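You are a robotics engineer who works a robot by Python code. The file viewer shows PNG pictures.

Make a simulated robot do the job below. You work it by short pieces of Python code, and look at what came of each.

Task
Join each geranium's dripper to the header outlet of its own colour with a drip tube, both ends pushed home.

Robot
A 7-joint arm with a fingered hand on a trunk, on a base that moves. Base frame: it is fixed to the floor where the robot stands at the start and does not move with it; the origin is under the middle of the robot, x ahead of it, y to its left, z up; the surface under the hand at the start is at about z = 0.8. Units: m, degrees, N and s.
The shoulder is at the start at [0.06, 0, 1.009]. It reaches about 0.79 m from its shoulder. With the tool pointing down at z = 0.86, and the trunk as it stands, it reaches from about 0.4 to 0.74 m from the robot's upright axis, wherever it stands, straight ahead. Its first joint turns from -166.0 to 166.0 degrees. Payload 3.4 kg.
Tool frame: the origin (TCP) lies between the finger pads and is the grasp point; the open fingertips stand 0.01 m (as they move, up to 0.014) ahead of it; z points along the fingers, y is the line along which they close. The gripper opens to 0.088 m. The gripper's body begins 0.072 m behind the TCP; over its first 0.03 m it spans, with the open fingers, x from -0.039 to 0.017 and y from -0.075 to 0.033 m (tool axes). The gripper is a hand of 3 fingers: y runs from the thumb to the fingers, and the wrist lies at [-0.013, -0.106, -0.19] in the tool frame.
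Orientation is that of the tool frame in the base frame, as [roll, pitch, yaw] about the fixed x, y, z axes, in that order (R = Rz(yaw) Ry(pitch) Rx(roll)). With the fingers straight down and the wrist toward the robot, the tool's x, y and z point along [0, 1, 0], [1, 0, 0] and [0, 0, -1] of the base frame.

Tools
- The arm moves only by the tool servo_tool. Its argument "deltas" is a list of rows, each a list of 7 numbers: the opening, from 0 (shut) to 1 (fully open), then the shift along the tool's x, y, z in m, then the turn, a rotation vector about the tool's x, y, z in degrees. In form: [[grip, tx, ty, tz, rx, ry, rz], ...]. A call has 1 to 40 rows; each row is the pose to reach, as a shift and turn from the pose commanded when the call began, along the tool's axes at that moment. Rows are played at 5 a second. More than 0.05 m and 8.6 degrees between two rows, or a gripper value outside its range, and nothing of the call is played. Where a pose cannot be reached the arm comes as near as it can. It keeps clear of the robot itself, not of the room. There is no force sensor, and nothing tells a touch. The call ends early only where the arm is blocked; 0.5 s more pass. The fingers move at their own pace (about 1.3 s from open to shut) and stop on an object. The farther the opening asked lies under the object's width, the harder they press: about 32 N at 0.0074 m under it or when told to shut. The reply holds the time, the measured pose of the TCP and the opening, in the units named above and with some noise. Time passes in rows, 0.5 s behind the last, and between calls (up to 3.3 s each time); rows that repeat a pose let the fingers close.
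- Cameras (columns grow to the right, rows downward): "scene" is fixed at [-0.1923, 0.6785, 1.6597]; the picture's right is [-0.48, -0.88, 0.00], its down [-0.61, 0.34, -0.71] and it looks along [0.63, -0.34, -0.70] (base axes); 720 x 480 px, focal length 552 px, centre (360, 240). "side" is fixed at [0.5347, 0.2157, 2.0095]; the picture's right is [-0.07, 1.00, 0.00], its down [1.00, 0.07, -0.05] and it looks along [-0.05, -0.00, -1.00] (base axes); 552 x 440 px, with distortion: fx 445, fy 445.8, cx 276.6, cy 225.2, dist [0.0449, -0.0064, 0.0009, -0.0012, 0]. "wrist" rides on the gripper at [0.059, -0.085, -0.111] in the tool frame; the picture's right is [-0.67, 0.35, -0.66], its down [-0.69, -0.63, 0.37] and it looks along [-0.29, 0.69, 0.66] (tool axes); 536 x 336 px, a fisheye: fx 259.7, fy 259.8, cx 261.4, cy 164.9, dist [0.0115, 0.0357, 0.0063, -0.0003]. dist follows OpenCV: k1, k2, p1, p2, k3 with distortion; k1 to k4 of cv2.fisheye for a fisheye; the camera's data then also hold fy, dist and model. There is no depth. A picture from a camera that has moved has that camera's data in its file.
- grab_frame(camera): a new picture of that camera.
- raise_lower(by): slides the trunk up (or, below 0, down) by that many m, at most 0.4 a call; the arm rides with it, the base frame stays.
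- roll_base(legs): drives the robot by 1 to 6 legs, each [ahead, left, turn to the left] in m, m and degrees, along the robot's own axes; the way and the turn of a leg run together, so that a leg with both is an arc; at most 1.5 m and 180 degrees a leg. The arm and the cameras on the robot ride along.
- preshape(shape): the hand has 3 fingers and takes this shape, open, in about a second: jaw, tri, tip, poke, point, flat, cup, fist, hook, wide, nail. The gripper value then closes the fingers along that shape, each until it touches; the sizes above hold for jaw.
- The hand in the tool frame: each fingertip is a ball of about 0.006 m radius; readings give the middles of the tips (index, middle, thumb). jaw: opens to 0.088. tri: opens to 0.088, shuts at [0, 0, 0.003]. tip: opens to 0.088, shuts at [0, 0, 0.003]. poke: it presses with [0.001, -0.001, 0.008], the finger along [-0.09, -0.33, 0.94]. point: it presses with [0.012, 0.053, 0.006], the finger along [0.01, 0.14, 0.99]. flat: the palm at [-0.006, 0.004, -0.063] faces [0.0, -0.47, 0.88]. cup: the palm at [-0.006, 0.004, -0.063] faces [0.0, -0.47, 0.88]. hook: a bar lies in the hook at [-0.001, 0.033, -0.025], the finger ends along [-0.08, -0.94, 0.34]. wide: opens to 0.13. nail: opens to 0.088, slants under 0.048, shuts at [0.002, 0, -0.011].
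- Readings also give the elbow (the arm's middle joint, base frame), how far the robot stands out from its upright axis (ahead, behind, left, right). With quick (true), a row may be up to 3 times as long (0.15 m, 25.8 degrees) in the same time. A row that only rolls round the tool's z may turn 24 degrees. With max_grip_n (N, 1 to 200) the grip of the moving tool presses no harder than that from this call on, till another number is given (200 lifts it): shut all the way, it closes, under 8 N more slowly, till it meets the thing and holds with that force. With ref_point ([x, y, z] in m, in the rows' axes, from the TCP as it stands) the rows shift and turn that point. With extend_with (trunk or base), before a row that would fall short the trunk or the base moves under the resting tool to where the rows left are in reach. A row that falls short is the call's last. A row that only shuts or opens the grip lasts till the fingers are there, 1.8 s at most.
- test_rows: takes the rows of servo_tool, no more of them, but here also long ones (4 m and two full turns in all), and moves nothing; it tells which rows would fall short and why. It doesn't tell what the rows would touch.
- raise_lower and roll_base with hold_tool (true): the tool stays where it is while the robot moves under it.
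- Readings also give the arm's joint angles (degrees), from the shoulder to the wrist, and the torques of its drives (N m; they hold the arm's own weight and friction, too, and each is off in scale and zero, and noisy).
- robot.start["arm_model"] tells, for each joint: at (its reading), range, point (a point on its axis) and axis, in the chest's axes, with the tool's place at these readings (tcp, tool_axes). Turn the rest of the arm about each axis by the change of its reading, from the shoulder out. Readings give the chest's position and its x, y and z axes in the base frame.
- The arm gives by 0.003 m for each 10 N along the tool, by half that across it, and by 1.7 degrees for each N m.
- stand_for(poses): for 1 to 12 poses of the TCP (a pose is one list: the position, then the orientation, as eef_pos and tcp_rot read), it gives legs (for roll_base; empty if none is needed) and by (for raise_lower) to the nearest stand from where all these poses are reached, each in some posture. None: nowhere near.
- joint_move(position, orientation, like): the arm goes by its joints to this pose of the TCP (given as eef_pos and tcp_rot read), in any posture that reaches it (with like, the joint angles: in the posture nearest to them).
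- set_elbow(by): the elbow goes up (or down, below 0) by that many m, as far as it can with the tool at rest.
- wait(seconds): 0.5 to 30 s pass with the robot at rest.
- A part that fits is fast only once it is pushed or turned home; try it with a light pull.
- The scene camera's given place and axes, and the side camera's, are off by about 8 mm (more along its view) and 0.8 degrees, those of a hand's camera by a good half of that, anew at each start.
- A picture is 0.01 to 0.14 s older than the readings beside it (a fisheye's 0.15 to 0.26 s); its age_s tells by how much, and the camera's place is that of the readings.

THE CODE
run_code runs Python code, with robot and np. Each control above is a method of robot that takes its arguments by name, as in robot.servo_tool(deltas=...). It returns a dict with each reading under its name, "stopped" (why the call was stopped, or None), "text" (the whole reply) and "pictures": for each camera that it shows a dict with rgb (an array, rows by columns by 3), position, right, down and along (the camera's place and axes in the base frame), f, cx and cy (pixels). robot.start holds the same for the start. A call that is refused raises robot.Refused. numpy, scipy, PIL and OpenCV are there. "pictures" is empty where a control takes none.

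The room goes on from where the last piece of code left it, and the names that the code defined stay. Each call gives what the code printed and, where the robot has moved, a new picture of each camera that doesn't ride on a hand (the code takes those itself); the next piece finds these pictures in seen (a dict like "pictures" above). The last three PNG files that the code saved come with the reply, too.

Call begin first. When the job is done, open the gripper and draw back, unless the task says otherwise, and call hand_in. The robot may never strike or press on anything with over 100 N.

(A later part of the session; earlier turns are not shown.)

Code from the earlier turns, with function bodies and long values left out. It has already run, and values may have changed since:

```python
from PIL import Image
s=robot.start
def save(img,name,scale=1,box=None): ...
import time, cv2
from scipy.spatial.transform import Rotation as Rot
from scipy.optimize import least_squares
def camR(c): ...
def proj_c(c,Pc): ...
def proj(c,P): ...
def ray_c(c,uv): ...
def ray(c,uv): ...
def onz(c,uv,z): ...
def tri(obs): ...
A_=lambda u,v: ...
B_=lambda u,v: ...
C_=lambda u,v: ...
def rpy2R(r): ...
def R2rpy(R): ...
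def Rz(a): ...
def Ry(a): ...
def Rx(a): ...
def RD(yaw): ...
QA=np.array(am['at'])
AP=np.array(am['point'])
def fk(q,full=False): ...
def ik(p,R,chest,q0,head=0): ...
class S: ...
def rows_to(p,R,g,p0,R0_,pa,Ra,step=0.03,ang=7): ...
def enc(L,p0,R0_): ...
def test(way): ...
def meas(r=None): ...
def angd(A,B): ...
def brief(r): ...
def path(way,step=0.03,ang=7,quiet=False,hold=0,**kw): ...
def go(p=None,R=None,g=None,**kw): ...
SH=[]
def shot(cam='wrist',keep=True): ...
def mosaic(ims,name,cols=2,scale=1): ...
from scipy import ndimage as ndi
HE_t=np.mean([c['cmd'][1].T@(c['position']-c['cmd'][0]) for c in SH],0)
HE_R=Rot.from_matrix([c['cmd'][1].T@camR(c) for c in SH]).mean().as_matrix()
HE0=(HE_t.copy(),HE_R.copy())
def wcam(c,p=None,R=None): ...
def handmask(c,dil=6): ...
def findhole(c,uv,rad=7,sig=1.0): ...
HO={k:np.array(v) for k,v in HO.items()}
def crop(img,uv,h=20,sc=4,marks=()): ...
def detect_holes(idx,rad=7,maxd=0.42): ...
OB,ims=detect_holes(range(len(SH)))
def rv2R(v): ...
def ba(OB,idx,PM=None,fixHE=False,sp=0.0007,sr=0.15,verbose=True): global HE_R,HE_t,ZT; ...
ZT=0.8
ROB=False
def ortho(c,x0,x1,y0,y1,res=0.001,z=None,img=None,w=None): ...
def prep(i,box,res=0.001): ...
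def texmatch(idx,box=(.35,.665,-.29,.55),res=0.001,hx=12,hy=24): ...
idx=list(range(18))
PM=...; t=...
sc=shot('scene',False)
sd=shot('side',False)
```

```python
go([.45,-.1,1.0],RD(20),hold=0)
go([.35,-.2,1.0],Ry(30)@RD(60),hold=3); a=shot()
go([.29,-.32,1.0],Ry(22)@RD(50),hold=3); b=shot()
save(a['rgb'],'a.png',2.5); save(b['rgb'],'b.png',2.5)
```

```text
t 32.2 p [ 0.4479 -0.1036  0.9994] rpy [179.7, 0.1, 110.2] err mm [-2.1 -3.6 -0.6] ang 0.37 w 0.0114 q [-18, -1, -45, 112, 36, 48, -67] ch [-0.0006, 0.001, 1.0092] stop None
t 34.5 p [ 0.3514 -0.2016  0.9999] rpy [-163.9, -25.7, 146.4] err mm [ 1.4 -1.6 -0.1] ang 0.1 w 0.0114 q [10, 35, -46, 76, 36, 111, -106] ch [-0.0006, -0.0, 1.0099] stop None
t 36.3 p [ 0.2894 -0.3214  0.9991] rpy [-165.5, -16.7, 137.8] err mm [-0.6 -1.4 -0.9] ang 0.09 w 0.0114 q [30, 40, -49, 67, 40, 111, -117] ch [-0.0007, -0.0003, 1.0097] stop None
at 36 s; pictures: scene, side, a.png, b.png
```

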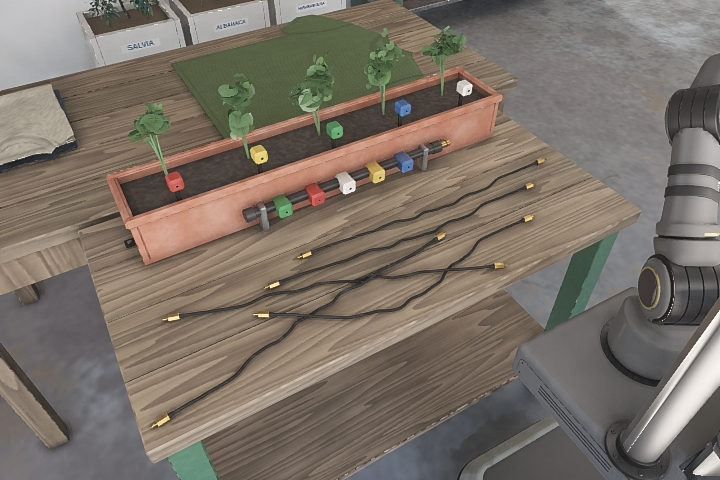

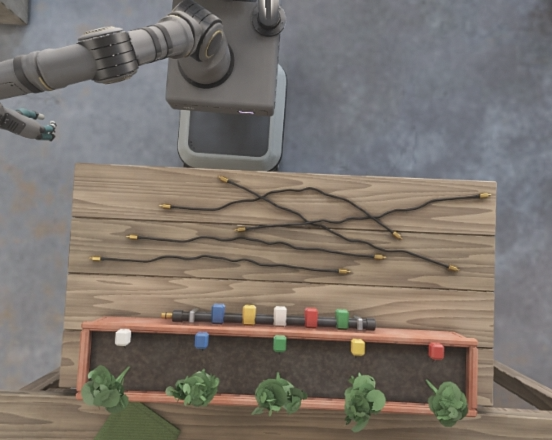

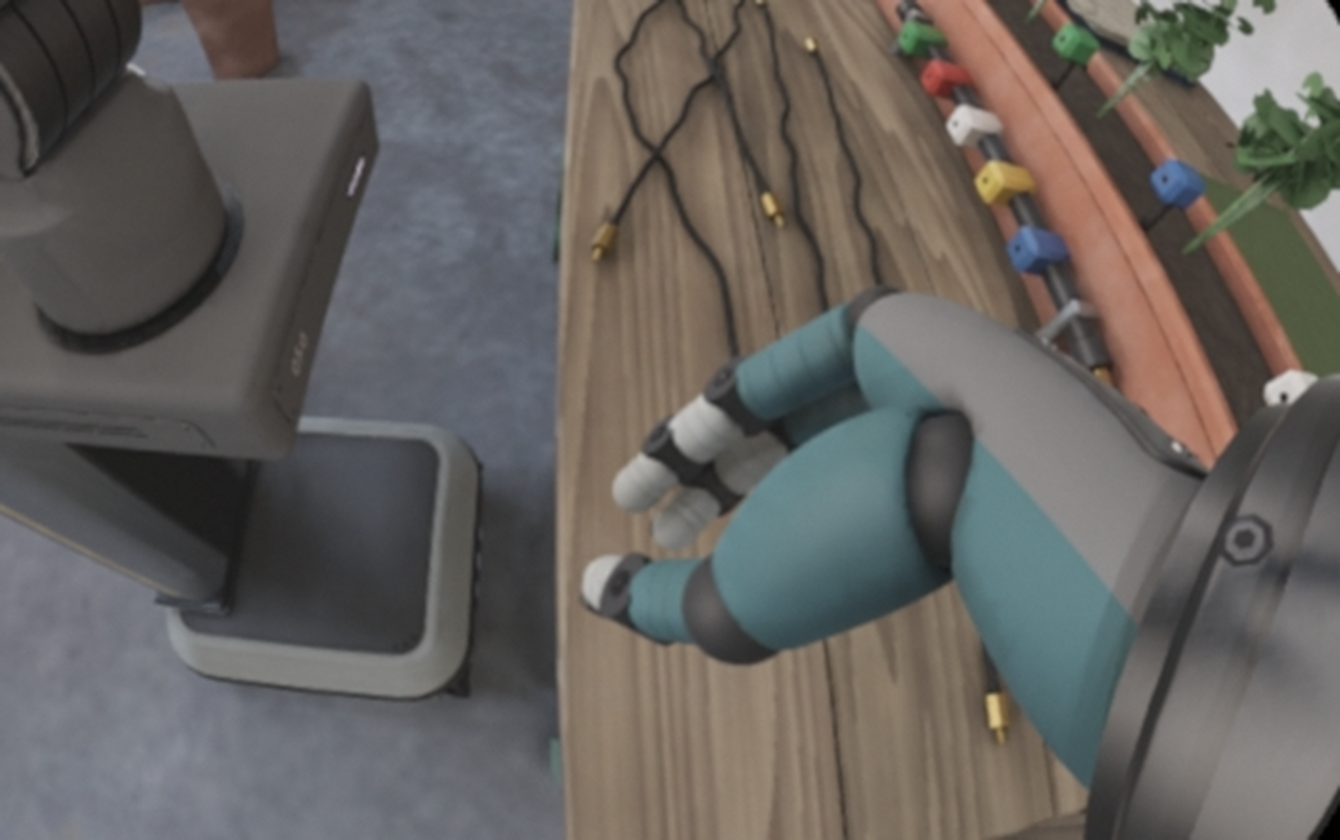

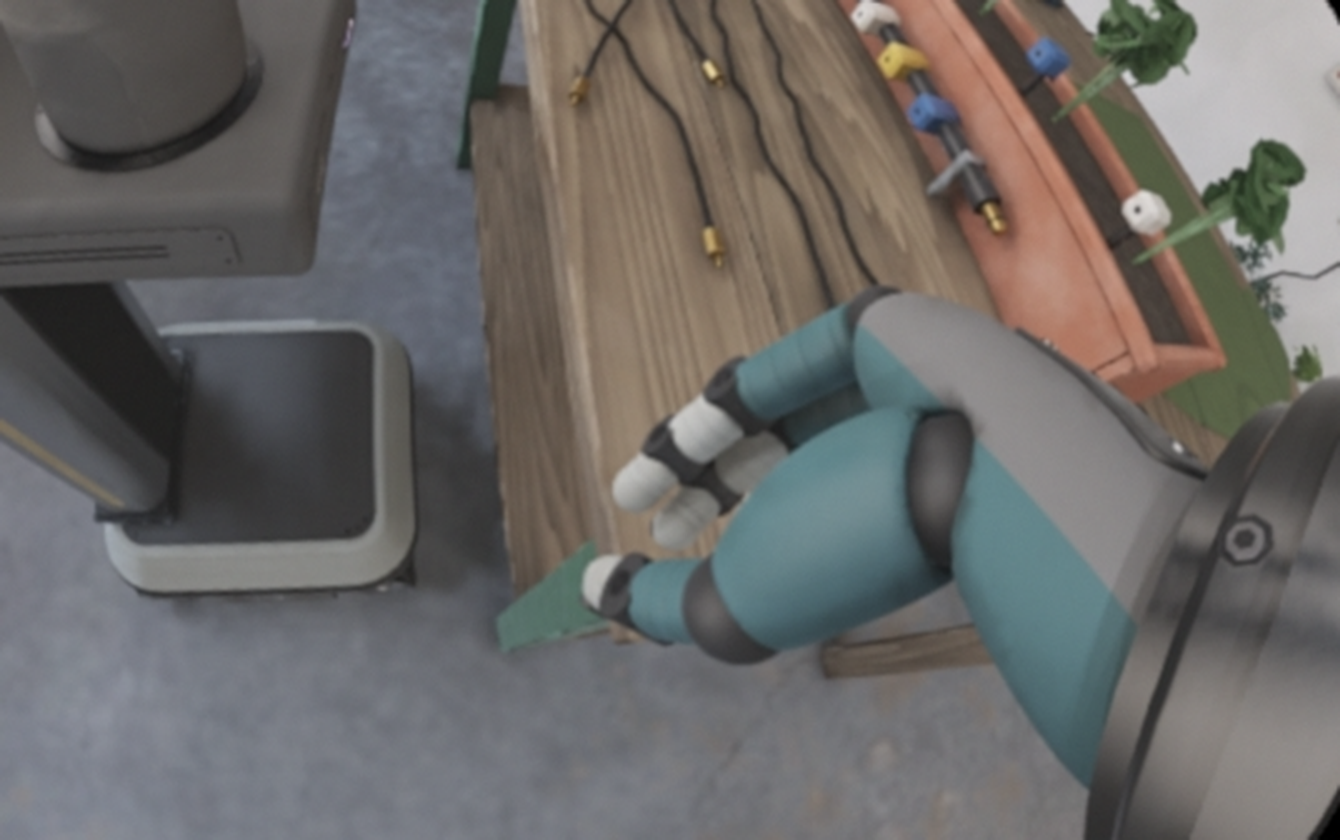

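```python
wb=wcam(b); wa=wcam(a)
for z in (0,0.15,0.2,0.25,0.3):
    print(z,'shelf wrist',[onz(wb,np.array(q)/2.5,z)[:2] for q in [(472,110),(486,330),(513,580)]],'scene',[onz(sc,(300+q[0]/3,200+q[1]/3),z)[:2] for q in [(110,835),(640,533)]])
    print('   base',[onz(wb,np.array(q)/2.5,z)[:2] for q in [(412,380),(417,520)]],'leg',[onz(wb,np.array(q)/2.5,z)[:2] for q in [(457,165),(502,652),(498,620)]])
print('carriage',tri([(wa,np.array((362,82))/2.5),(sc,(300+660/3,200+440/3))]),onz(wa,np.array((378,150))/2.5,.76),onz(wa,np.array((292,450))/2.5,.76))
print('table edge',[onz(wa,np.array(q)/2.5,ZT) for q in [(573,5),(556,400),(567,830)]])
```

```text
0 shelf wrist [array([0.3796, 0.9481]), array([0.3973, 0.3013]), array([ 0.4061, -0.1954])] scene [array([0.4352, 0.4124]), array([ 0.4479, -0.274 ])]
   base [array([0.2477, 0.1933]), array([ 0.2463, -0.077 ])] leg [array([0.3435, 0.7492]), array([ 0.3712, -0.319 ]), array([ 0.3713, -0.2631])]
0.15 shelf wrist [array([0.3613, 0.7778]), array([0.3767, 0.2161]), array([ 0.3843, -0.2152])] scene [array([0.3785, 0.4364]), array([ 0.39  , -0.1879])]
   base [array([0.2468, 0.1223]), array([ 0.2456, -0.1123])] leg [array([0.3299, 0.6051]), array([ 0.354 , -0.3225]), array([ 0.3541, -0.274 ])]
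0.2 shelf wrist [array([0.3552, 0.721 ]), array([0.3698, 0.1877]), array([ 0.3771, -0.2218])] scene [array([0.3596, 0.4445]), array([ 0.3707, -0.1592])]
   base [array([0.2464, 0.0987]), array([ 0.2453, -0.1241])] leg [array([0.3254, 0.557 ]), array([ 0.3483, -0.3237]), array([ 0.3484, -0.2776])]
0.25 shelf wrist [array([0.3491, 0.6643]), array([0.3629, 0.1594]), array([ 0.3698, -0.2284])] scene [array([0.3407, 0.4525]), array([ 0.3514, -0.1305])]
   base [array([0.2461, 0.0751]), array([ 0.2451, -0.1359])] leg [array([0.3209, 0.509 ]), array([ 0.3426, -0.3248]), array([ 0.3426, -0.2812])]
0.3 shelf wrist [array([0.343 , 0.6075]), array([0.3561, 0.131 ]), array([ 0.3625, -0.2349])] scene [array([0.3218, 0.4605]), array([ 0.3322, -0.1018])]
   base [array([0.2458, 0.0514]), array([ 0.2448, -0.1477])] leg [array([0.3164, 0.461 ]), array([ 0.3368, -0.326 ]), array([ 0.3369, -0.2848])]
carriage (array([0.1681, 0.1675, 0.8532]), [array([-3.7,  1.3]), array([-3.7, -2.3])]) [0.1681 0.2013 0.76  ] [ 0.1675 -0.0841  0.76  ]
table edge [array([0.3262, 0.4136, 0.8025]), array([ 0.338 , -0.0593,  0.8025]), array([ 0.346 , -0.2964,  0.8025])]
at 36 s; pictures: none, as the robot has not moved
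```

```python
path([([.40,-.2,1.0],RD(30)),([.48,-.15,.95],RD(0))])
L=[]
for i in range(14):
    r=robot.wait(seconds=0.5); S.last=r; c=shot(keep=False); p,R=meas(r); pf,Rf=fk(np.array(r['joint angles'])); pf=pf+np.array(r['chest position'])
    pc=c['position']-camR(c)@HE0[1].T@HE0[0]
    print(np.round((p-S.p)*1e3,1),np.round((pc-S.p)*1e3,1),np.round((pf-S.p)*1e3,1),r['tcp_rot'],r['joint angles'],r['joint torques'])
    L.append(c)
print(r['fingertips'],r['width'])
g0=cv2.cvtColor(L[-1]['rgb'],cv2.COLOR_RGB2GRAY).astype(np.float32)
print([np.round(cv2.phaseCorrelate(cv2.cvtColor(c['rgb'],cv2.COLOR_RGB2GRAY).astype(np.float32)[20:320,20:220],g0[20:320,20:220].copy())[0],2) for c in L])
def toolray(uv): return HE_R@ray_c(SH[0],uv)[0]
def ontool(uv,ax,val):
    d=toolray(uv); return HE_t+d*(val-HE_t[ax])/d[ax]
def ptool(P): return proj_c(SH[0],(np.atleast_2d(P)-HE_t)@HE_R)
print(ptool(r['fingertips']))
for q in [(252.5,200),(267.5,182.5),(292.5,156)]: print(ontool(q,0,0.005))
for q in [(246,229),(252,234),(292,247)]: print(ontool(q,0,0.0))
avg=np.mean([c['rgb'] for c in L[4:]],0).astype(np.uint8)
Image.fromarray(crop(avg,(265,210),50,8,[(m,(255,0,0)) for m in ptool(r['fingertips'])])).save('a.png')
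qq=QA.copy(); 
for a4 in (2,8,14,20,30,40): qq[3]=a4; print(a4,np.linalg.norm(fk(qq,True)[2][5]-AP[1]))
```

```text
t 39.0 p [ 0.4815 -0.15    0.9509] rpy [-179.8, -0.1, 89.9] err mm [1.5 0.  0.9] ang 0.24 w 0.0114 q [-17, 11, -48, 112, 45, 35, -60] ch [0.0, -0.0004, 1.0091] stop None
[1.4 0.  1. ] [ 1.4 -0.4  1.3] [ 1.3 -1.5  1.9] [-179.9, -0.1, 89.9] [-17.1, 10.6, -48.0, 111.8, 45.4, 35.3, -60.1] [0.34, -6.05, -0.84, -5.32, 0.3, -0.18, -0.06]
[1.4 0.  1. ] [ 1.5 -0.5  1.4] [ 1.3 -1.5  1.9] [-179.9, -0.1, 90.0] [-17.1, 10.6, -48.0, 111.8, 45.4, 35.3, -60.1] [0.36, -5.89, -0.82, -5.41, 0.28, -0.19, 0.0]
[1.4 0.  1. ] [ 1.4 -0.4  1.3] [ 1.3 -1.5  1.9] [-179.9, -0.1, 90.0] [-17.1, 10.6, -48.0, 111.8, 45.4, 35.3, -60.1] [0.35, -5.75, -0.8, -5.3, 0.29, -0.19, 0.0]
[1.4 0.  1. ] [ 1.4 -0.4  1.4] [ 1.3 -1.5  1.9] [-179.9, -0.1, 90.0] [-17.1, 10.6, -48.0, 111.8, 45.4, 35.3, -60.1] [0.12, -5.82, -0.83, -5.23, 0.28, -0.2, -0.01]
[1.4 0.  1. ] [ 1.3 -0.4  1.3] [ 1.3 -1.5  1.9] [-179.9, -0.1, 90.0] [-17.1, 10.6, -48.0, 111.8, 45.4, 35.3, -60.1] [0.15, -6.03, -0.76, -5.36, 0.27, -0.22, -0.01]
[1.4 0.  1. ] [ 1.3 -0.4  1.3] [ 1.3 -1.5  1.9] [-179.9, -0.1, 90.0] [-17.1, 10.6, -48.0, 111.8, 45.4, 35.3, -60.1] [0.18, -5.89, -0.77, -5.38, 0.24, -0.15, -0.01]
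[1.4 0.  1. ] [ 1.3 -0.4  1.3] [ 1.3 -1.5  1.9] [-179.9, -0.1, 90.0] [-17.1, 10.6, -48.0, 111.8, 45.4, 35.3, -60.1] [0.19, -6.09, -0.66, -5.26, 0.3, -0.16, -0.03]
[1.4 0.  1. ] [ 1.4 -0.4  1.3] [ 1.3 -1.5  1.9] [-179.9, -0.1, 90.0] [-17.1, 10.6, -48.0, 111.8, 45.4, 35.3, -60.1] [0.09, -5.92, -0.7, -5.36, 0.26, -0.2, -0.01]
[1.4 0.  1. ] [ 1.4 -0.4  1.4] [ 1.3 -1.5  1.9] [-179.9, -0.1, 90.0] [-17.1, 10.6, -48.0, 111.8, 45.4, 35.3, -60.1] [0.16, -5.8, -0.8, -5.43, 0.25, -0.17, 0.01]
[1.4 0.  1. ] [ 1.3 -0.4  1.3] [ 1.3 -1.5  1.9] [-179.9, -0.1, 90.0] [-17.1, 10.6, -48.0, 111.8, 45.4, 35.3, -60.1] [0.05, -6.05, -0.83, -5.32, 0.25, -0.17, -0.06]
[1.4 0.  1. ] [ 1.3 -0.4  1.3] [ 1.3 -1.5  1.9] [-179.9, -0.1, 90.0] [-17.1, 10.6, -48.0, 111.8, 45.4, 35.3, -60.1] [0.14, -5.88, -0.71, -5.3, 0.28, -0.19, -0.02]
[1.4 0.  1. ] [ 1.3 -0.4  1.3] [ 1.3 -1.5  1.9] [-179.9, -0.1, 90.0] [-17.1, 10.6, -48.0, 111.8, 45.4, 35.3, -60.1] [0.28, -5.8, -0.67, -5.31, 0.29, -0.16, -0.03]
[1.4 0.  1. ] [ 1.3 -0.4  1.3] [ 1.3 -1.5  1.9] [-179.9, -0.1, 90.0] [-17.1, 10.6, -48.0, 111.8, 45.4, 35.3, -60.1] [0.1, -5.93, -0.62, -5.23, 0.28, -0.19, -0.02]
[1.4 0.  1. ] [ 1.4 -0.4  1.3] [ 1.3 -1.5  1.9] [-179.9, -0.1, 90.0] [-17.1, 10.6, -48.0, 111.8, 45.4, 35.3, -60.1] [0.28, -5.88, -0.8, -5.4, 0.27, -0.18, -0.03]
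[[0.0049, 0.0126, 0.0038], [-0.009, 0.0116, 0.003], [-0.0001, -0.0133, 0.0029]] 0.0114
[array([ 0.  , -0.04]), array([ 0.02, -0.01]), array([ 0.01, -0.04]), array([-0.01, -0.02]), array([-0.02,  0.  ]), array([ 0.01, -0.01]), array([-0.01,  0.02]), array([ 0.01, -0.02]), array([ 0., -0.]), array([-0.01, -0.01]), array([ 0.03, -0.  ]), array([ 0.01, -0.01]), array([-0.01, -0.02]), array([-0.,  0.])]
[[252.2555 195.671 ]
 [267.7313 210.8388]
 [242.0769 233.9289]]
[0.005  0.0076 0.0005]
[ 0.005   0.0194 -0.0067]
[ 0.005   0.0364 -0.021 ]
[ 0.     -0.0103  0.0011]
[ 0.     -0.0157 -0.0073]
[ 0.    -0.03  -0.041]
2 0.5721140039582278
8 0.5743995928372782
14 0.5751227243047365
20 0.5742813712748043
30 0.5694108732250863
40 0.5602408701324302
at 46 s; pictures: scene, side, a.png
```

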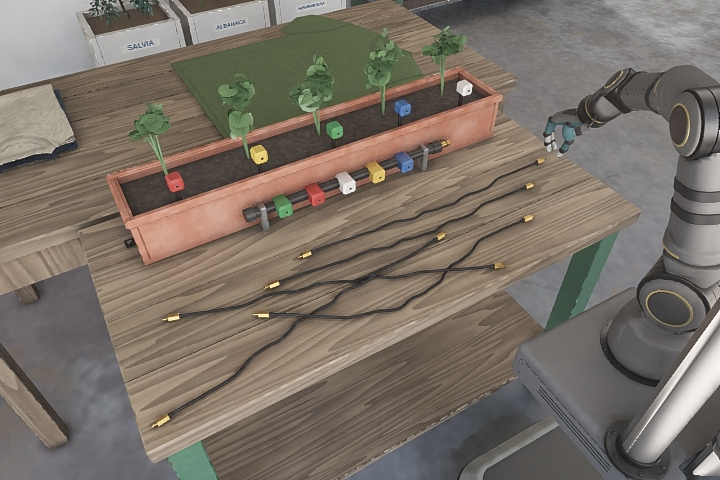

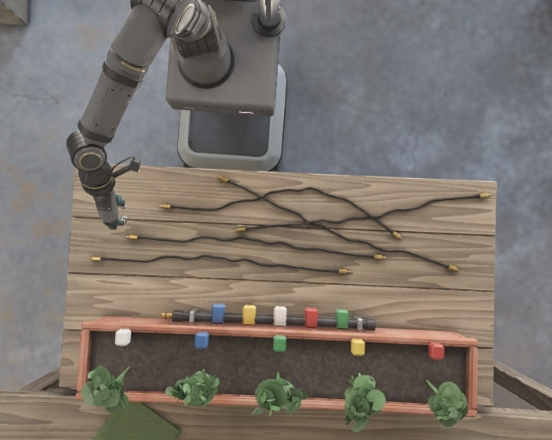

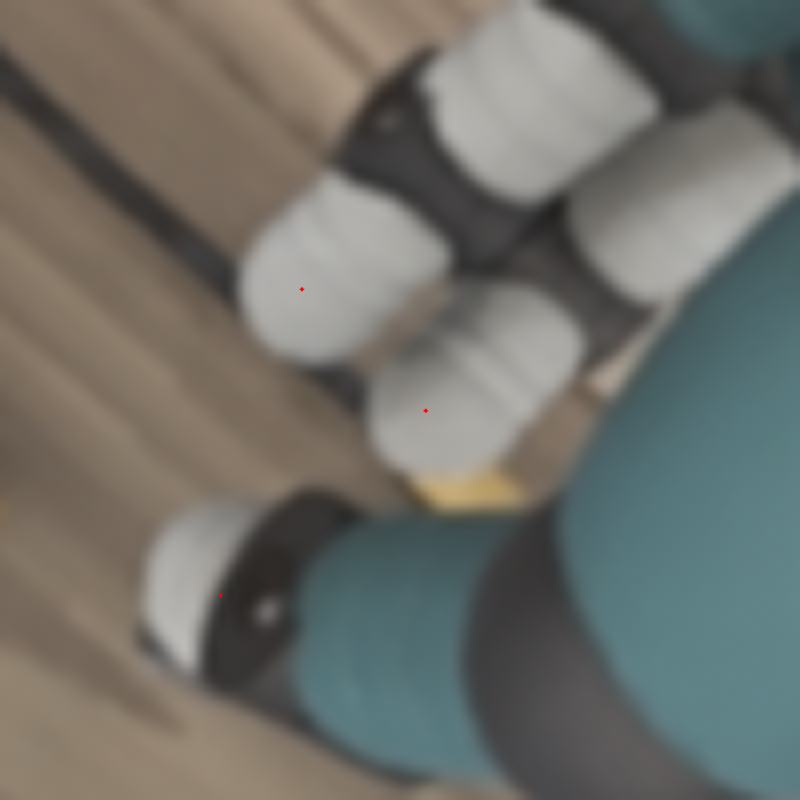

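```python
items=[(2,[.444,-.088,.808]),(2,[.533,-.168,.808]),(9,[.493,.12,.808]),(6,[.365,.065,.808]),(15,[.493,.12,.808]),(8,[.493,.12,.808]),(6,[.493,.12,.808]),(4,[.493,.12,.808])]
ims=[];ms=[]
def brass(img):
    f=img.astype(float); return (f[...,0]-f[...,2])/(f.sum(2)+30)
for i,P in items:
    uv=proj(wcam(SH[i]),np.array(P)); ims.append(crop(SH[i]['rgb'],uv,32,6))
    m=np.clip(brass(SH[i]['rgb'])*700,0,255).astype(np.uint8); ms.append(crop(np.dstack([m]*3),uv,32,6))
mosaic(ims,'a.png',4); mosaic(ms,'b.png',4)
```

```text
at 46 s; pictures: a.png, b.png
```

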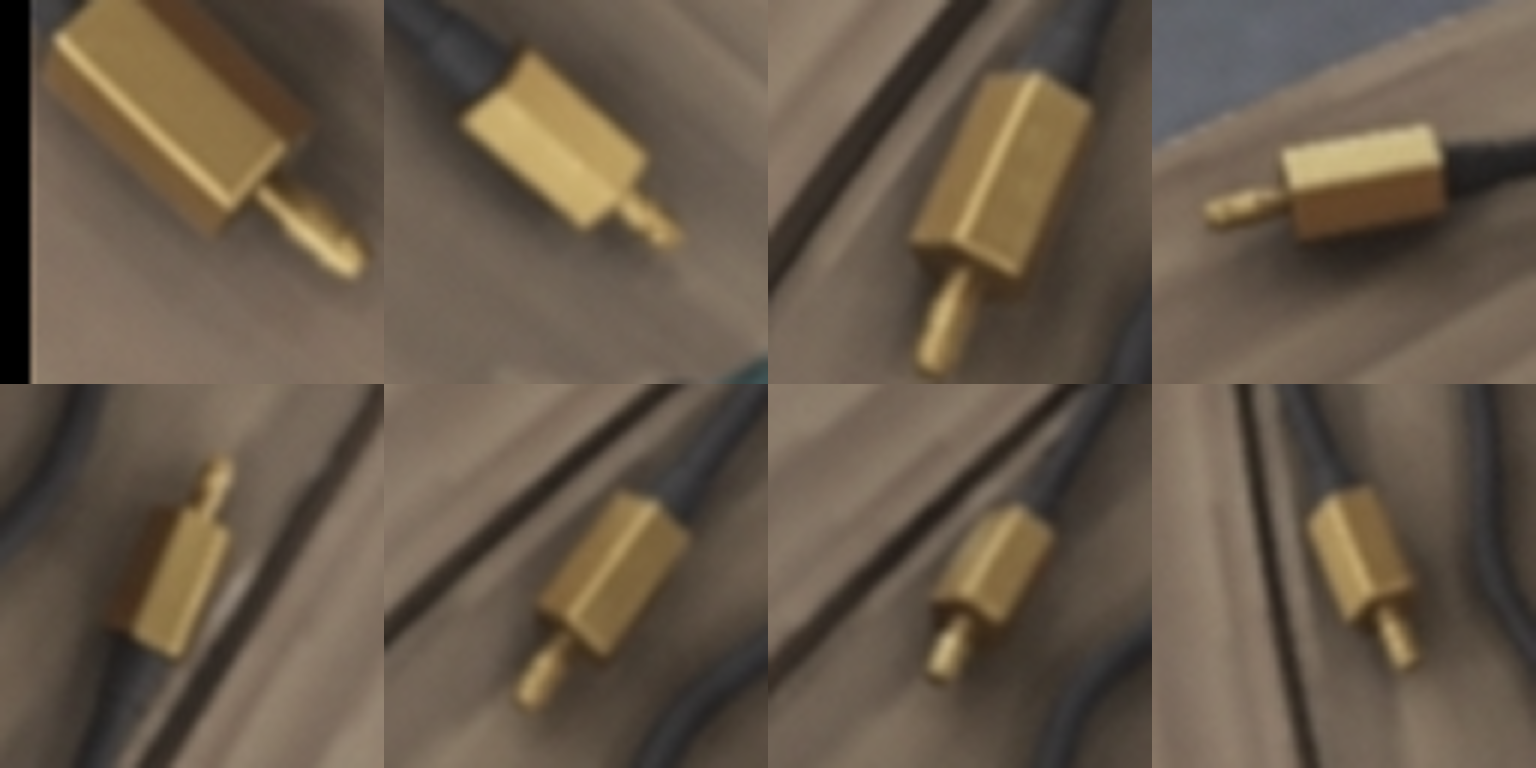

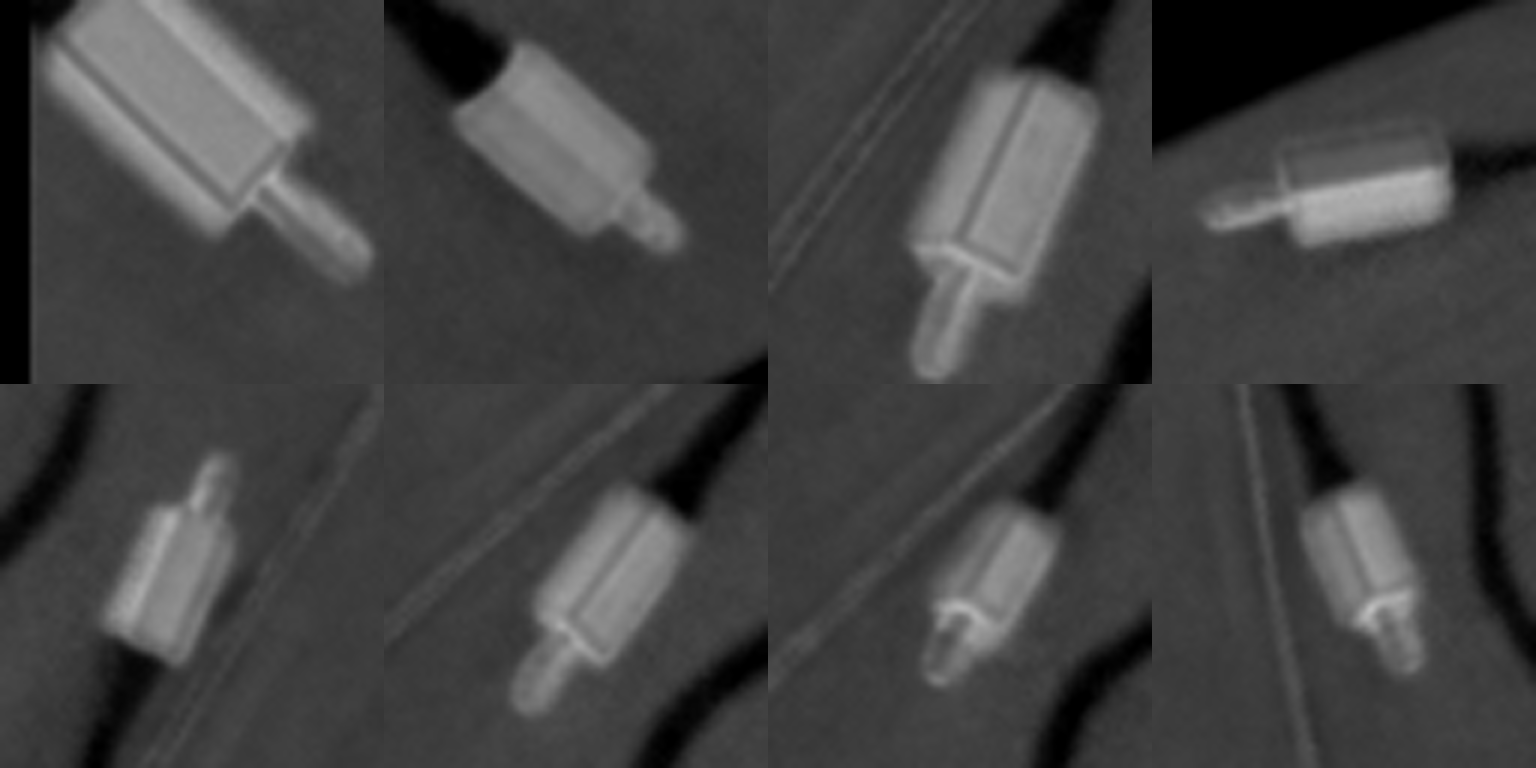

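```python
from scipy.special import ndtr
GEO=dict(Lb=0.022,w=0.012,Lt=0.012,rt=0.0022,rb=0.0042,Lc=0.009)
def plugR(yaw,pitch,roll,base=np.eye(3)): return base@Rz(yaw)@Ry(pitch)@Rx(roll)   # x = axis to the tip; roll 0: flats at +-z
def hexv(G):
    a=np.radians(np.arange(6)*60); r=G['w']/np.sqrt(3); return np.c_[np.zeros(6),r*np.cos(a),r*np.sin(a)]
def circ(x,r,n=20):
    a=np.arange(n)*2*np.pi/n; return np.c_[np.full(n,x),r*np.cos(a),r*np.sin(a)]
def softpoly(V,X,Y,sig,prod=True):
    E=np.roll(V,-1,0)-V; L=np.linalg.norm(E,axis=1); k=L>1e-6; V,E,L=V[k],E[k],L[k]
    if len(V)<3: return np.zeros(X.shape)
    sg=np.sign((V[:,0]*E[:,1]-V[:,1]*E[:,0]).sum())
    D=sg*(E[:,0,None]*(Y[None]-V[:,1,None])-E[:,1,None]*(X[None]-V[:,0,None]))/L[:,None]
    if prod and len(V)==4:
        P=ndtr(D/sig); return np.clip(P[0]+P[2]-1,0,1)*np.clip(P[1]+P[3]-1,0,1)
    return ndtr(D.min(0)/sig)
def hull(U):
    return U[cv2.convexHull((U-U.mean(0)).astype(np.float32),returnPoints=False).ravel()]
def plug_polys(pf,eye,c0,R,G):
    T=lambda P:pf(P@R.T+c0); h=hexv(G); ex=np.array([G['Lb']/2,0,0]); F,B=T(h+ex),T(h-ex); e=R.T@(eye-c0); faces=[]
    for k in range(6):
        n=(h[k]+h[(k+1)%6])/2
        faces.append(np.array([F[k],F[(k+1)%6],B[(k+1)%6],B[k]]) if (e-n)@n>0 else None)
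    x0=G['Lb']/2
    tip=hull(T(np.r_[circ(x0,G['rt']*0.9),circ(x0+G['Lt']-0.004,G['rt']),circ(x0+G['Lt'],G['rt']*0.55)]))
    boot=hull(T(np.r_[circ(-x0,G['rb']),circ(-x0-G['Lc'],G['rb']*0.92)]))
    return dict(faces=faces,sil=hull(np.r_[F,B]),tip=tip,boot=boot,front=e[0]>x0,back=e[0]<-x0,F=F,B=B)
def plug_design(pp,X,Y,sig=0.95):
    body=softpoly(pp['sil'],X,Y,sig,False); fs=[softpoly(f,X,Y,sig) if f is not None else np.zeros(X.shape) for f in pp['faces']]
    cap=np.clip(body-sum(fs),0,1) if (pp['front'] or pp['back']) else np.zeros(X.shape)
    tip=softpoly(pp['tip'],X,Y,sig,False); boot=softpoly(pp['boot'],X,Y,sig,False); parts=fs+[cap]; tot=np.clip(sum(parts),0,1)
    if pp['front']: parts=[p*(1-tip) for p in parts]
    else: tip=np.clip(tip-tot,0,1) if not pp['back'] else tip*(1-tot)
    if pp['back']: parts=[p*(1-boot) for p in parts]
    else: boot=boot*(1-tot)
    parts=parts+[tip,boot]; bg=np.clip(1-sum(parts),0,1)
    return parts,bg
class PV:
    def __init__(s_,img,pf,eye,mask=None): s_.img=img.astype(float); s_.pf=pf; s_.eye=eye; s_.mask=mask
    def setup(s_,c0,R,G,band=3):
        pp=plug_polys(s_.pf,s_.eye,c0,R,G); m=np.zeros(s_.img.shape[:2],np.uint8)
        for k in ('sil','tip'): cv2.fillConvexPoly(m,np.round(pp[k]).astype(np.int32),1)
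        m=ndi.binary_dilation(m,iterations=band,structure=np.ones((3,3)))
        if s_.mask is not None: m&=~s_.mask
        s_.Y,s_.X=[a.astype(float) for a in np.nonzero(m)]; I=s_.img[m]
        s_.I=np.c_[I.mean(1)*0.5,(I[:,0]-I[:,2]),(I[:,1]-I[:,2])*0.7]
        x=(s_.X-s_.X.mean())/20; y=(s_.Y-s_.Y.mean())/20; s_.B=[np.ones_like(x),x,y,x*x,x*y,y*y]
    def res(s_,c0,R,G):
        parts,bg=plug_design(plug_polys(s_.pf,s_.eye,c0,R,G),s_.X,s_.Y)
        A=np.array(parts+[bg*b for b in s_.B]).T; pri=np.zeros((A.shape[1],3)); pri[:8]=[55,85,38]; pri[8]=[25,0,0]; pri[9]=[50,30,12]
        co=np.linalg.solve(A.T@A+0.3*np.eye(A.shape[1]),A.T@s_.I+0.3*pri); r=(A@co-s_.I).ravel()/4
        return np.sign(r)*np.sqrt(2*np.log1p(r*r/2))*0.35
def view_world(c,mask=None):
    w=wcam(c) if c.get('model')=='fisheye' else c; Rc=camR(w); o=w['position']
    return PV(c['rgb'],lambda P:proj_c(w,(P-o)@Rc),o,mask)
def overlay(v,c0,R,G=None,h=32,sc=6):
    G=G or GEO; pp=plug_polys(v.pf,v.eye,c0,R,G); uv=v.pf((c0+R[:,0]*0.004)[None])[0]; im=crop(v.img.astype(np.uint8),uv,h,sc); o=np.round(uv)-h
    for P,col in [(f,(255,0,255)) for f in pp['faces'] if f is not None]+[(pp['tip'],(0,255,255)),(pp['boot'],(0,255,0))]:
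        cv2.polylines(im,[np.round(((P-o+.5)*sc-.5)*16).astype(np.int32)],True,col,1,cv2.LINE_AA,4)
    return im
def fit_geo(views,c0,yaw,geo=True):
    ks=['Lb','w','Lt','rt']; x=np.r_[np.zeros(6),np.zeros(4),np.zeros(2*len(views))]
    def un(x):
        G=dict(GEO); 
        for j,k in enumerate(ks): G[k]=GEO[k]+x[6+j]*1e-3
        return c0+x[:3]*1e-3,plugR(yaw+x[3],x[4],x[5]),G
    def vv(v,j,x):
        v.pf=(lambda P,f=v.pf0,d=x[10+2*j:12+2*j].copy():f(P)+d); return v
    for v in views: v.pf0=v.pf
    for it in range(4):
        c,R,G=un(x)
        for j,v in enumerate(views): vv(v,j,x).setup(c,R,G,4 if it<2 else 3)
        def f(x):
            c,R,G=un(x); return np.concatenate([vv(v,j,x).res(c,R,G) for j,v in enumerate(views)]+[x[10:]/0.3,x[6:10]/(3 if it else 0.01),x[4:6]/5])
        x=least_squares(f,x,max_nfev=15).x
    for j,v in enumerate(views): vv(v,j,x)
    print(np.round(x,2)); return un(x)
vs=[view_world(SH[i]) for i in (9,15,8,6,4,5,17,7)]
t=time.time(); c,R,G=fit_geo(vs,np.array([.495,.123,.8085]),-79); print(c,G,time.time()-t)
mosaic([overlay(v,c,R,G) for v in vs],'a.png',4)
```

```text
[ 1.11  0.39 -0.4  -0.29  0.21 -3.79 -1.2  -0.88 -1.41 -0.33 -0.02  0.15  0.03  0.29  0.06  0.04  0.04 -0.13 -0.03  0.14 -0.02 -0.04  0.11  0.12  0.24 -0.1 ]
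[0.4961 0.1234 0.8081] {'Lb': np.float64(0.02079554505690694), 'w': np.float64(0.011122469889181941), 'Lt': np.float64(0.010591673705021412), 'rt': np.float64(0.001867615229984106), 'rb': 0.0042, 'Lc': 0.009} 41.08337998390198
at 46 s; pictures: a.png
```

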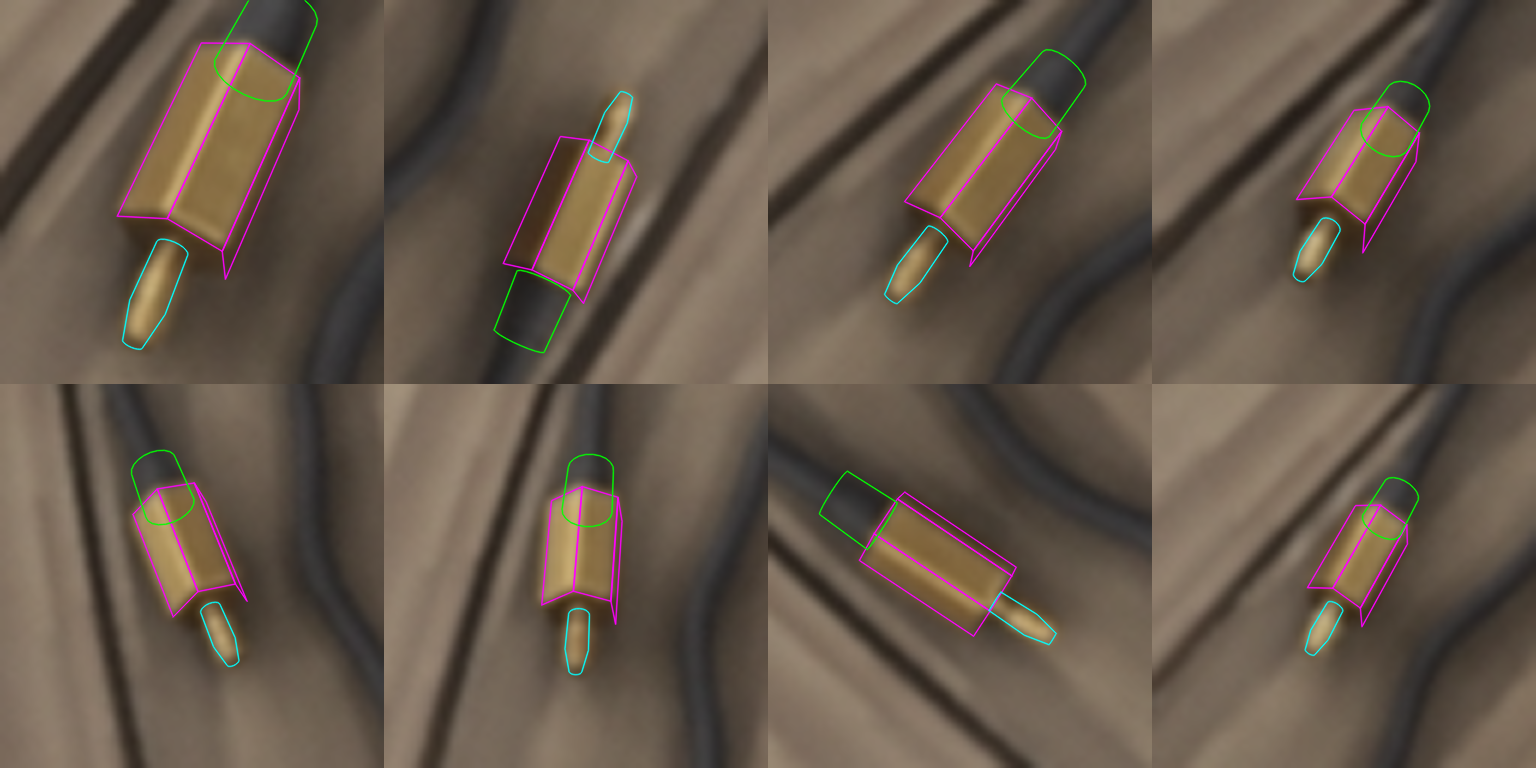

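```python
GEO.update(Lb=0.0208,w=0.0111,Lt=0.0108,rt=0.0019,rb=0.004)
for c in SH:
    c['cmd0']=c.get('cmd0',c['cmd']); Rr=camR(c)@HE0[1].T; c['rep']=(c['position']-Rr@HE0[0],Rr)
    pf,Rf=fk(np.array(c['q'])); c['fk']=(pf+np.array(c['chest']),Rf)
def priorcheck(name):
    # fit hand-eye + world offset between BA camera poses and the given tool poses
    def f(x):
        o=[]
        for c in SH[:18]:
            w=wcam(c); p,R=name(c); Rw=rv2R(x[9:12]*1e-3)
            pc=Rw@(p+R@(HE_t+x[:3]*1e-3)-[.6,.1,.9])+[.6,.1,.9]+x[6:9]*1e-3; Rc=Rw@R@HE_R@rv2R(x[3:6]*1e-3)
            tcp=-HE_R.T@HE_t
            o.append(np.r_[((pc+Rc@tcp)*(1+0)-(w['position']+camR(w)@tcp))*1e3+x[12]*(p-[.55,.05,.93]),Rot.from_matrix(Rc@camR(w).T).as_rotvec()*1e3/4])
        return np.r_[np.ravel(o),x[:3]*0.2]
    r=least_squares(f,np.zeros(13)); e=r.fun[:-3].reshape(-1,6); return np.round(e.std(0)*[1,1,1,.229,.229,.229],2),np.round(r.x,1)
print('cmd',*priorcheck(lambda c:c['cmd0'])); print('meas',*priorcheck(lambda c:c['meas'])); print('rep',*priorcheck(lambda c:c['rep'])); print('fk',*priorcheck(lambda c:c['fk']))
def avgpose(L,w): return sum(p*k for (p,R),k in zip(L,w))/sum(w),Rot.from_matrix([R for p,R in L]).mean(weights=w).as_matrix()
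for w in [(1,1,1),(1,1,0),(1,0,1),(0,1,1),(2,1,1)]: print(w,*priorcheck(lambda c:avgpose([c['cmd0'],c['meas'],c['rep']],w)))
```

```text
cmd [0.89 0.86 0.79 0.16 0.13 0.16] [-0.4 -0.1  0.4 -0.6  0.2  0.8 -0.1  0.2  0.3 -0.3  0.   0.9 -7.9]
meas [0.75 0.7  0.82 0.09 0.13 0.09] [ 0.2  0.6 -0.5 -1.4 -0.1  0.4 -0.6  0.6 -0.6  1.3  0.7  1.3 -4.5]
rep [0.52 0.59 0.81 0.11 0.07 0.08] [-0.8  0.7  0.3  0.5  0.8 -2.2 -1.5  0.6  0.2  2.8  1.1 -1.3 -5.4]
fk [0.41 0.48 0.39 0.11 0.08 0.09] [ 0.2  0.3  0.9  0.8  0.4 -1.6 -1.   0.3  0.2  1.7  1.  -1.2 -4. ]
(1, 1, 1) [0.51 0.49 0.52 0.1  0.1  0.09] [-0.3  0.4  0.1 -0.5  0.3 -0.4 -0.7  0.5 -0.   1.3  0.6  0.3 -5.9]
(1, 1, 0) [0.59 0.58 0.61 0.11 0.12 0.11] [-0.1  0.3 -0.1 -1.   0.1  0.6 -0.3  0.4 -0.1  0.5  0.3  1.1 -6.1]
(1, 0, 1) [0.62 0.58 0.58 0.12 0.09 0.1 ] [-0.6  0.3  0.4 -0.   0.5 -0.7 -0.8  0.4  0.3  1.2  0.6 -0.2 -6.6]
(0, 1, 1) [0.49 0.52 0.63 0.09 0.09 0.08] [-0.3  0.6 -0.1 -0.4  0.4 -0.9 -1.   0.6 -0.2  2.1  0.9 -0.  -4.9]
(2, 1, 1) [0.57 0.55 0.53 0.11 0.1  0.11] [-0.3  0.3  0.1 -0.5  0.3 -0.1 -0.6  0.4  0.1  0.9  0.4  0.5 -6.4]
at 46 s; pictures: none, as the robot has not moved
```

```python
def chestR(r):
    R=np.array(r['chest axes']).T; u,_,vt=np.linalg.svd(R); return u@vt
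CH0=chestR(s)
def fkw(r):
    pf,Rf=fk(np.array(r['joint angles'])); Rc=chestR(r); u,_,vt=np.linalg.svd(Rf)
    return Rc@pf+np.array(r['chest position']),Rc@u@vt
for c in SH: c['cmd']=avgpose([c['fk'],c['cmd0'],c['meas'],c['rep']],[4,1,1,1.5])
K0={k:SH[0][k] for k in ('f','fy','cx','cy','dist','model')}; KW=dict(K0)
def ba2(OB,idx,PM,sp=0.4,sr=0.09,free=True,verbose=True):
    global HE_t,HE_R,ZT,KW
    keys=sorted({k for _,k,_ in OB}); n=len(idx); ii={i:j for j,i in enumerate(idx)}; NP=14
    P0=np.array([SH[i]['cmd'][0] for i in idx]); RR0=np.array([SH[i]['cmd'][1] for i in idx]); H0=np.array([HO[k] for k in keys])
    oi=np.array([ii[i] for i,k,u in OB]); ok=np.array([keys.index(k) for i,k,u in OB]); ou=np.array([u for i,k,u in OB])
    ia=np.concatenate([[ii[a]]*len(v[0]) for (a,b),v in PM.items()]); ib=np.concatenate([[ii[b]]*len(v[0]) for (a,b),v in PM.items()])
    ua=proj_c(KW,np.concatenate([v[0] for v in PM.values()])); ub=proj_c(KW,np.concatenate([v[1] for v in PM.values()])); W=np.concatenate([v[2] for v in PM.values()])*0.5
    cache={}
    def un(x):
        K=dict(K0); K['f']=K0['f']+x[9]; K['fy']=K0['fy']+x[9]+x[13]; K['cx']=K0['cx']+x[10]; K['cy']=K0['cy']+x[11]; K['dist']=K0['dist']+[x[12]*1e-3,0,0,0]
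        d=x[NP:NP+6*n].reshape(n,6)*1e-3
        return HE0[0]+x[:3]*1e-3,HE0[1]@rv2R(x[3:6]*1e-3),K,P0+d[:,:3],Rot.from_rotvec(d[:,3:]).as_matrix()@RR0,H0+x[NP+6*n:].reshape(-1,3)*1e-3
    def f(x,ret=False):
        ht,hR,K,P,R,H=un(x); O=P+R@ht; Rc=R@hR; pl=x[6:9]*1e-3
        r1=(proj_c(K,np.einsum('ni,nij->nj',H[ok]-O[oi],Rc[oi]))-ou).ravel()
        key=tuple(x[9:14])
        if key not in cache: cache[key]=(ray_c(K,ua),ray_c(K,ub))
        da,db=cache[key]; nrm=np.array([-pl[1],-pl[2],1]); c0=0.8+pl[0]-pl[1]*.5-pl[2]*.2
        def hit(i,dc):
            d=np.einsum('nij,nj->ni',Rc[i],dc); return O[i]+d*((c0-O[i]@nrm)/(d@nrm))[:,None]
        r2=np.einsum('nij,nj->ni',W,(hit(ia,da)-hit(ib,db))[:,:2]*1e3).ravel()
        if ret: return r1,r2
        return np.r_[r1/0.15,np.sign(r2)*np.sqrt(np.log1p(r2*r2)),x[:3]/5,x[3:6]/10,x[6:9]/[20,.5,.5],x[9:14]/(np.array([2,2,2,10,.5]) if free else 1e-3),(x[NP:NP+6*n].reshape(n,6)/np.r_[[sp]*3,[sr*17.45]*3]).ravel(),x[NP+6*n:]/50]
    x=np.zeros(NP+6*n+3*len(keys)); x[6]=2.5; x[:3]=(HE_t-HE0[0])*1e3
    r=least_squares(f,x,max_nfev=25); x=r.x; HE_t,HE_R,KW,P,R,H=un(x); ZT=0.8+x[6]*1e-3; sd_=np.sqrt(np.diag(np.linalg.inv(r.jac.T@r.jac))); r1,r2=f(x,True)
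    for j,i in enumerate(idx): SH[i]['pose']=(P[j],R[j])
    for c in SH: c.update(KW)
    for j,k in enumerate(keys): HO[k]=H[j]
    if verbose:
        print('cost',r.cost,'x',np.round(x[:NP],2),'\nsd',np.round(sd_[:NP],2),'px',r1.std(),'tex',r2.std(),'pose',x[NP:NP+6*n].reshape(n,6).std(0))
        for j,k in enumerate(keys): print(k,H[j],np.round(sd_[NP+6*n+3*j:][:3],2))
t=time.time(); ba2(OB,idx,PM,free=False); ba2(OB,idx,PM); print(time.time()-t)
print(ptool(S.last['fingertips']))
```

```text
cost 876.4641717581835 x [ 0.52  1.65 -0.14 -1.11 -2.9  -0.9   1.28  0.16  0.73  0.   -0.   -0.   -0.    0.  ] 
sd [0.18 0.18 0.57 0.7  0.55 0.68 0.59 0.41 0.4  0.   0.   0.   0.   0.  ] px 0.10259445641758254 tex 0.7166322188534243 pose [0.366  0.3738 0.3343 1.2862 0.8426 1.2452]
Db [0.7456 0.0634 0.9713] [0.31 0.23 0.59]
Dg [0.7391 0.2434 0.9714] [0.44 0.28 0.61]
Dw [ 0.7501 -0.1159  0.9714] [0.43 0.31 0.6 ]
Hb [0.6948 0.0821 0.8513] [0.23 0.19 0.59]
Hg [0.6841 0.4004 0.8527] [1.29 1.12 1.37]
Hr [0.6872 0.3215 0.8518] [0.36 0.29 0.63]
Hw [0.6898 0.2419 0.8515] [0.26 0.23 0.6 ]
Hy [0.6923 0.1621 0.8514] [0.23 0.2  0.59]
cost 838.8086639318121 x [ 0.41  1.96  0.21  0.87 -3.95  0.04  0.93  0.09  0.11 -0.54 -0.27 -0.64 -0.58  0.43] 
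sd [0.21 0.22 0.6  1.07 1.06 0.7  0.59 0.42 0.41 0.21 0.33 0.28 0.36 0.08] px 0.0784393192534747 tex 0.7037221456694887 pose [0.3832 0.3835 0.3292 1.1414 0.8078 0.9691]
Db [0.7454 0.0631 0.9713] [0.33 0.23 0.59]
Dg [0.7395 0.2431 0.9714] [0.45 0.29 0.62]
Dw [ 0.7499 -0.1165  0.9713] [0.45 0.32 0.61]
Hb [0.6949 0.0821 0.8511] [0.24 0.19 0.6 ]
Hg [0.6855 0.4017 0.8513] [1.31 1.15 1.4 ]
Hr [0.6877 0.3218 0.8514] [0.37 0.3  0.64]
Hw [0.6901 0.242  0.8512] [0.27 0.23 0.6 ]
Hy [0.6925 0.1621 0.8512] [0.24 0.2  0.6 ]
6.308634996414185
[[252.6476 195.7906]
 [268.1215 210.9976]
 [242.4709 234.1774]]
at 46 s; pictures: none, as the robot has not moved
```

```python
YAWP=1.72; U=Rz(YAWP)[:,0]; V=Rz(YAWP)[:,1]; ZZ=np.array([0,0,1.]); O_=np.array([.6901,.2420,0])
HO['Hg']=HO['Hw']+0.16*V; HO['Dy']=HO['Dg']+0.18*V; HO['Dr']=HO['Dg']+0.36*V
# profile of each view across the planter: colour against angle in the u-z plane, drawn as rays
def prof(i,v0,v1):
    w=wcam(SH[i]); us=np.arange(-0.02,0.10,0.0003); zs=np.arange(1.0,0.79,-0.0003); Ug,Zg=np.meshgrid(us,zs); acc=0
    for v in np.linspace(v0,v1,5):
        P=O_+Ug.reshape(-1,1)*U+v*V+Zg.reshape(-1,1)*ZZ; uv=proj(w,P).reshape(*Ug.shape,2).astype(np.float32)
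        acc=acc+cv2.remap(SH[i]['rgb'],uv[...,0],uv[...,1],cv2.INTER_CUBIC).astype(float)/5
    im=np.clip((acc-40)*1.5,0,255).astype(np.uint8)
    for u in np.arange(0,0.1,0.02): x=int((u+0.02)/0.0003); im[:,x]=im[:,x]//2; cv2.putText(im,f'{u:.2f}',(x,12),0,0.4,(0,255,255),1)
    for z in np.arange(.8,1,0.02): y=int((1-z)/0.0003); im[y]=im[y]//2; cv2.putText(im,f'{z:.2f}',(0,y),0,0.4,(0,255,255),1)
    return im
mosaic([prof(9,-.125,-.115),prof(2,-.36,-.33),prof(12,.035,.045),prof(10,-.125,-.115)],'a.png',4)
```

```text
at 46 s; pictures: a.png
```

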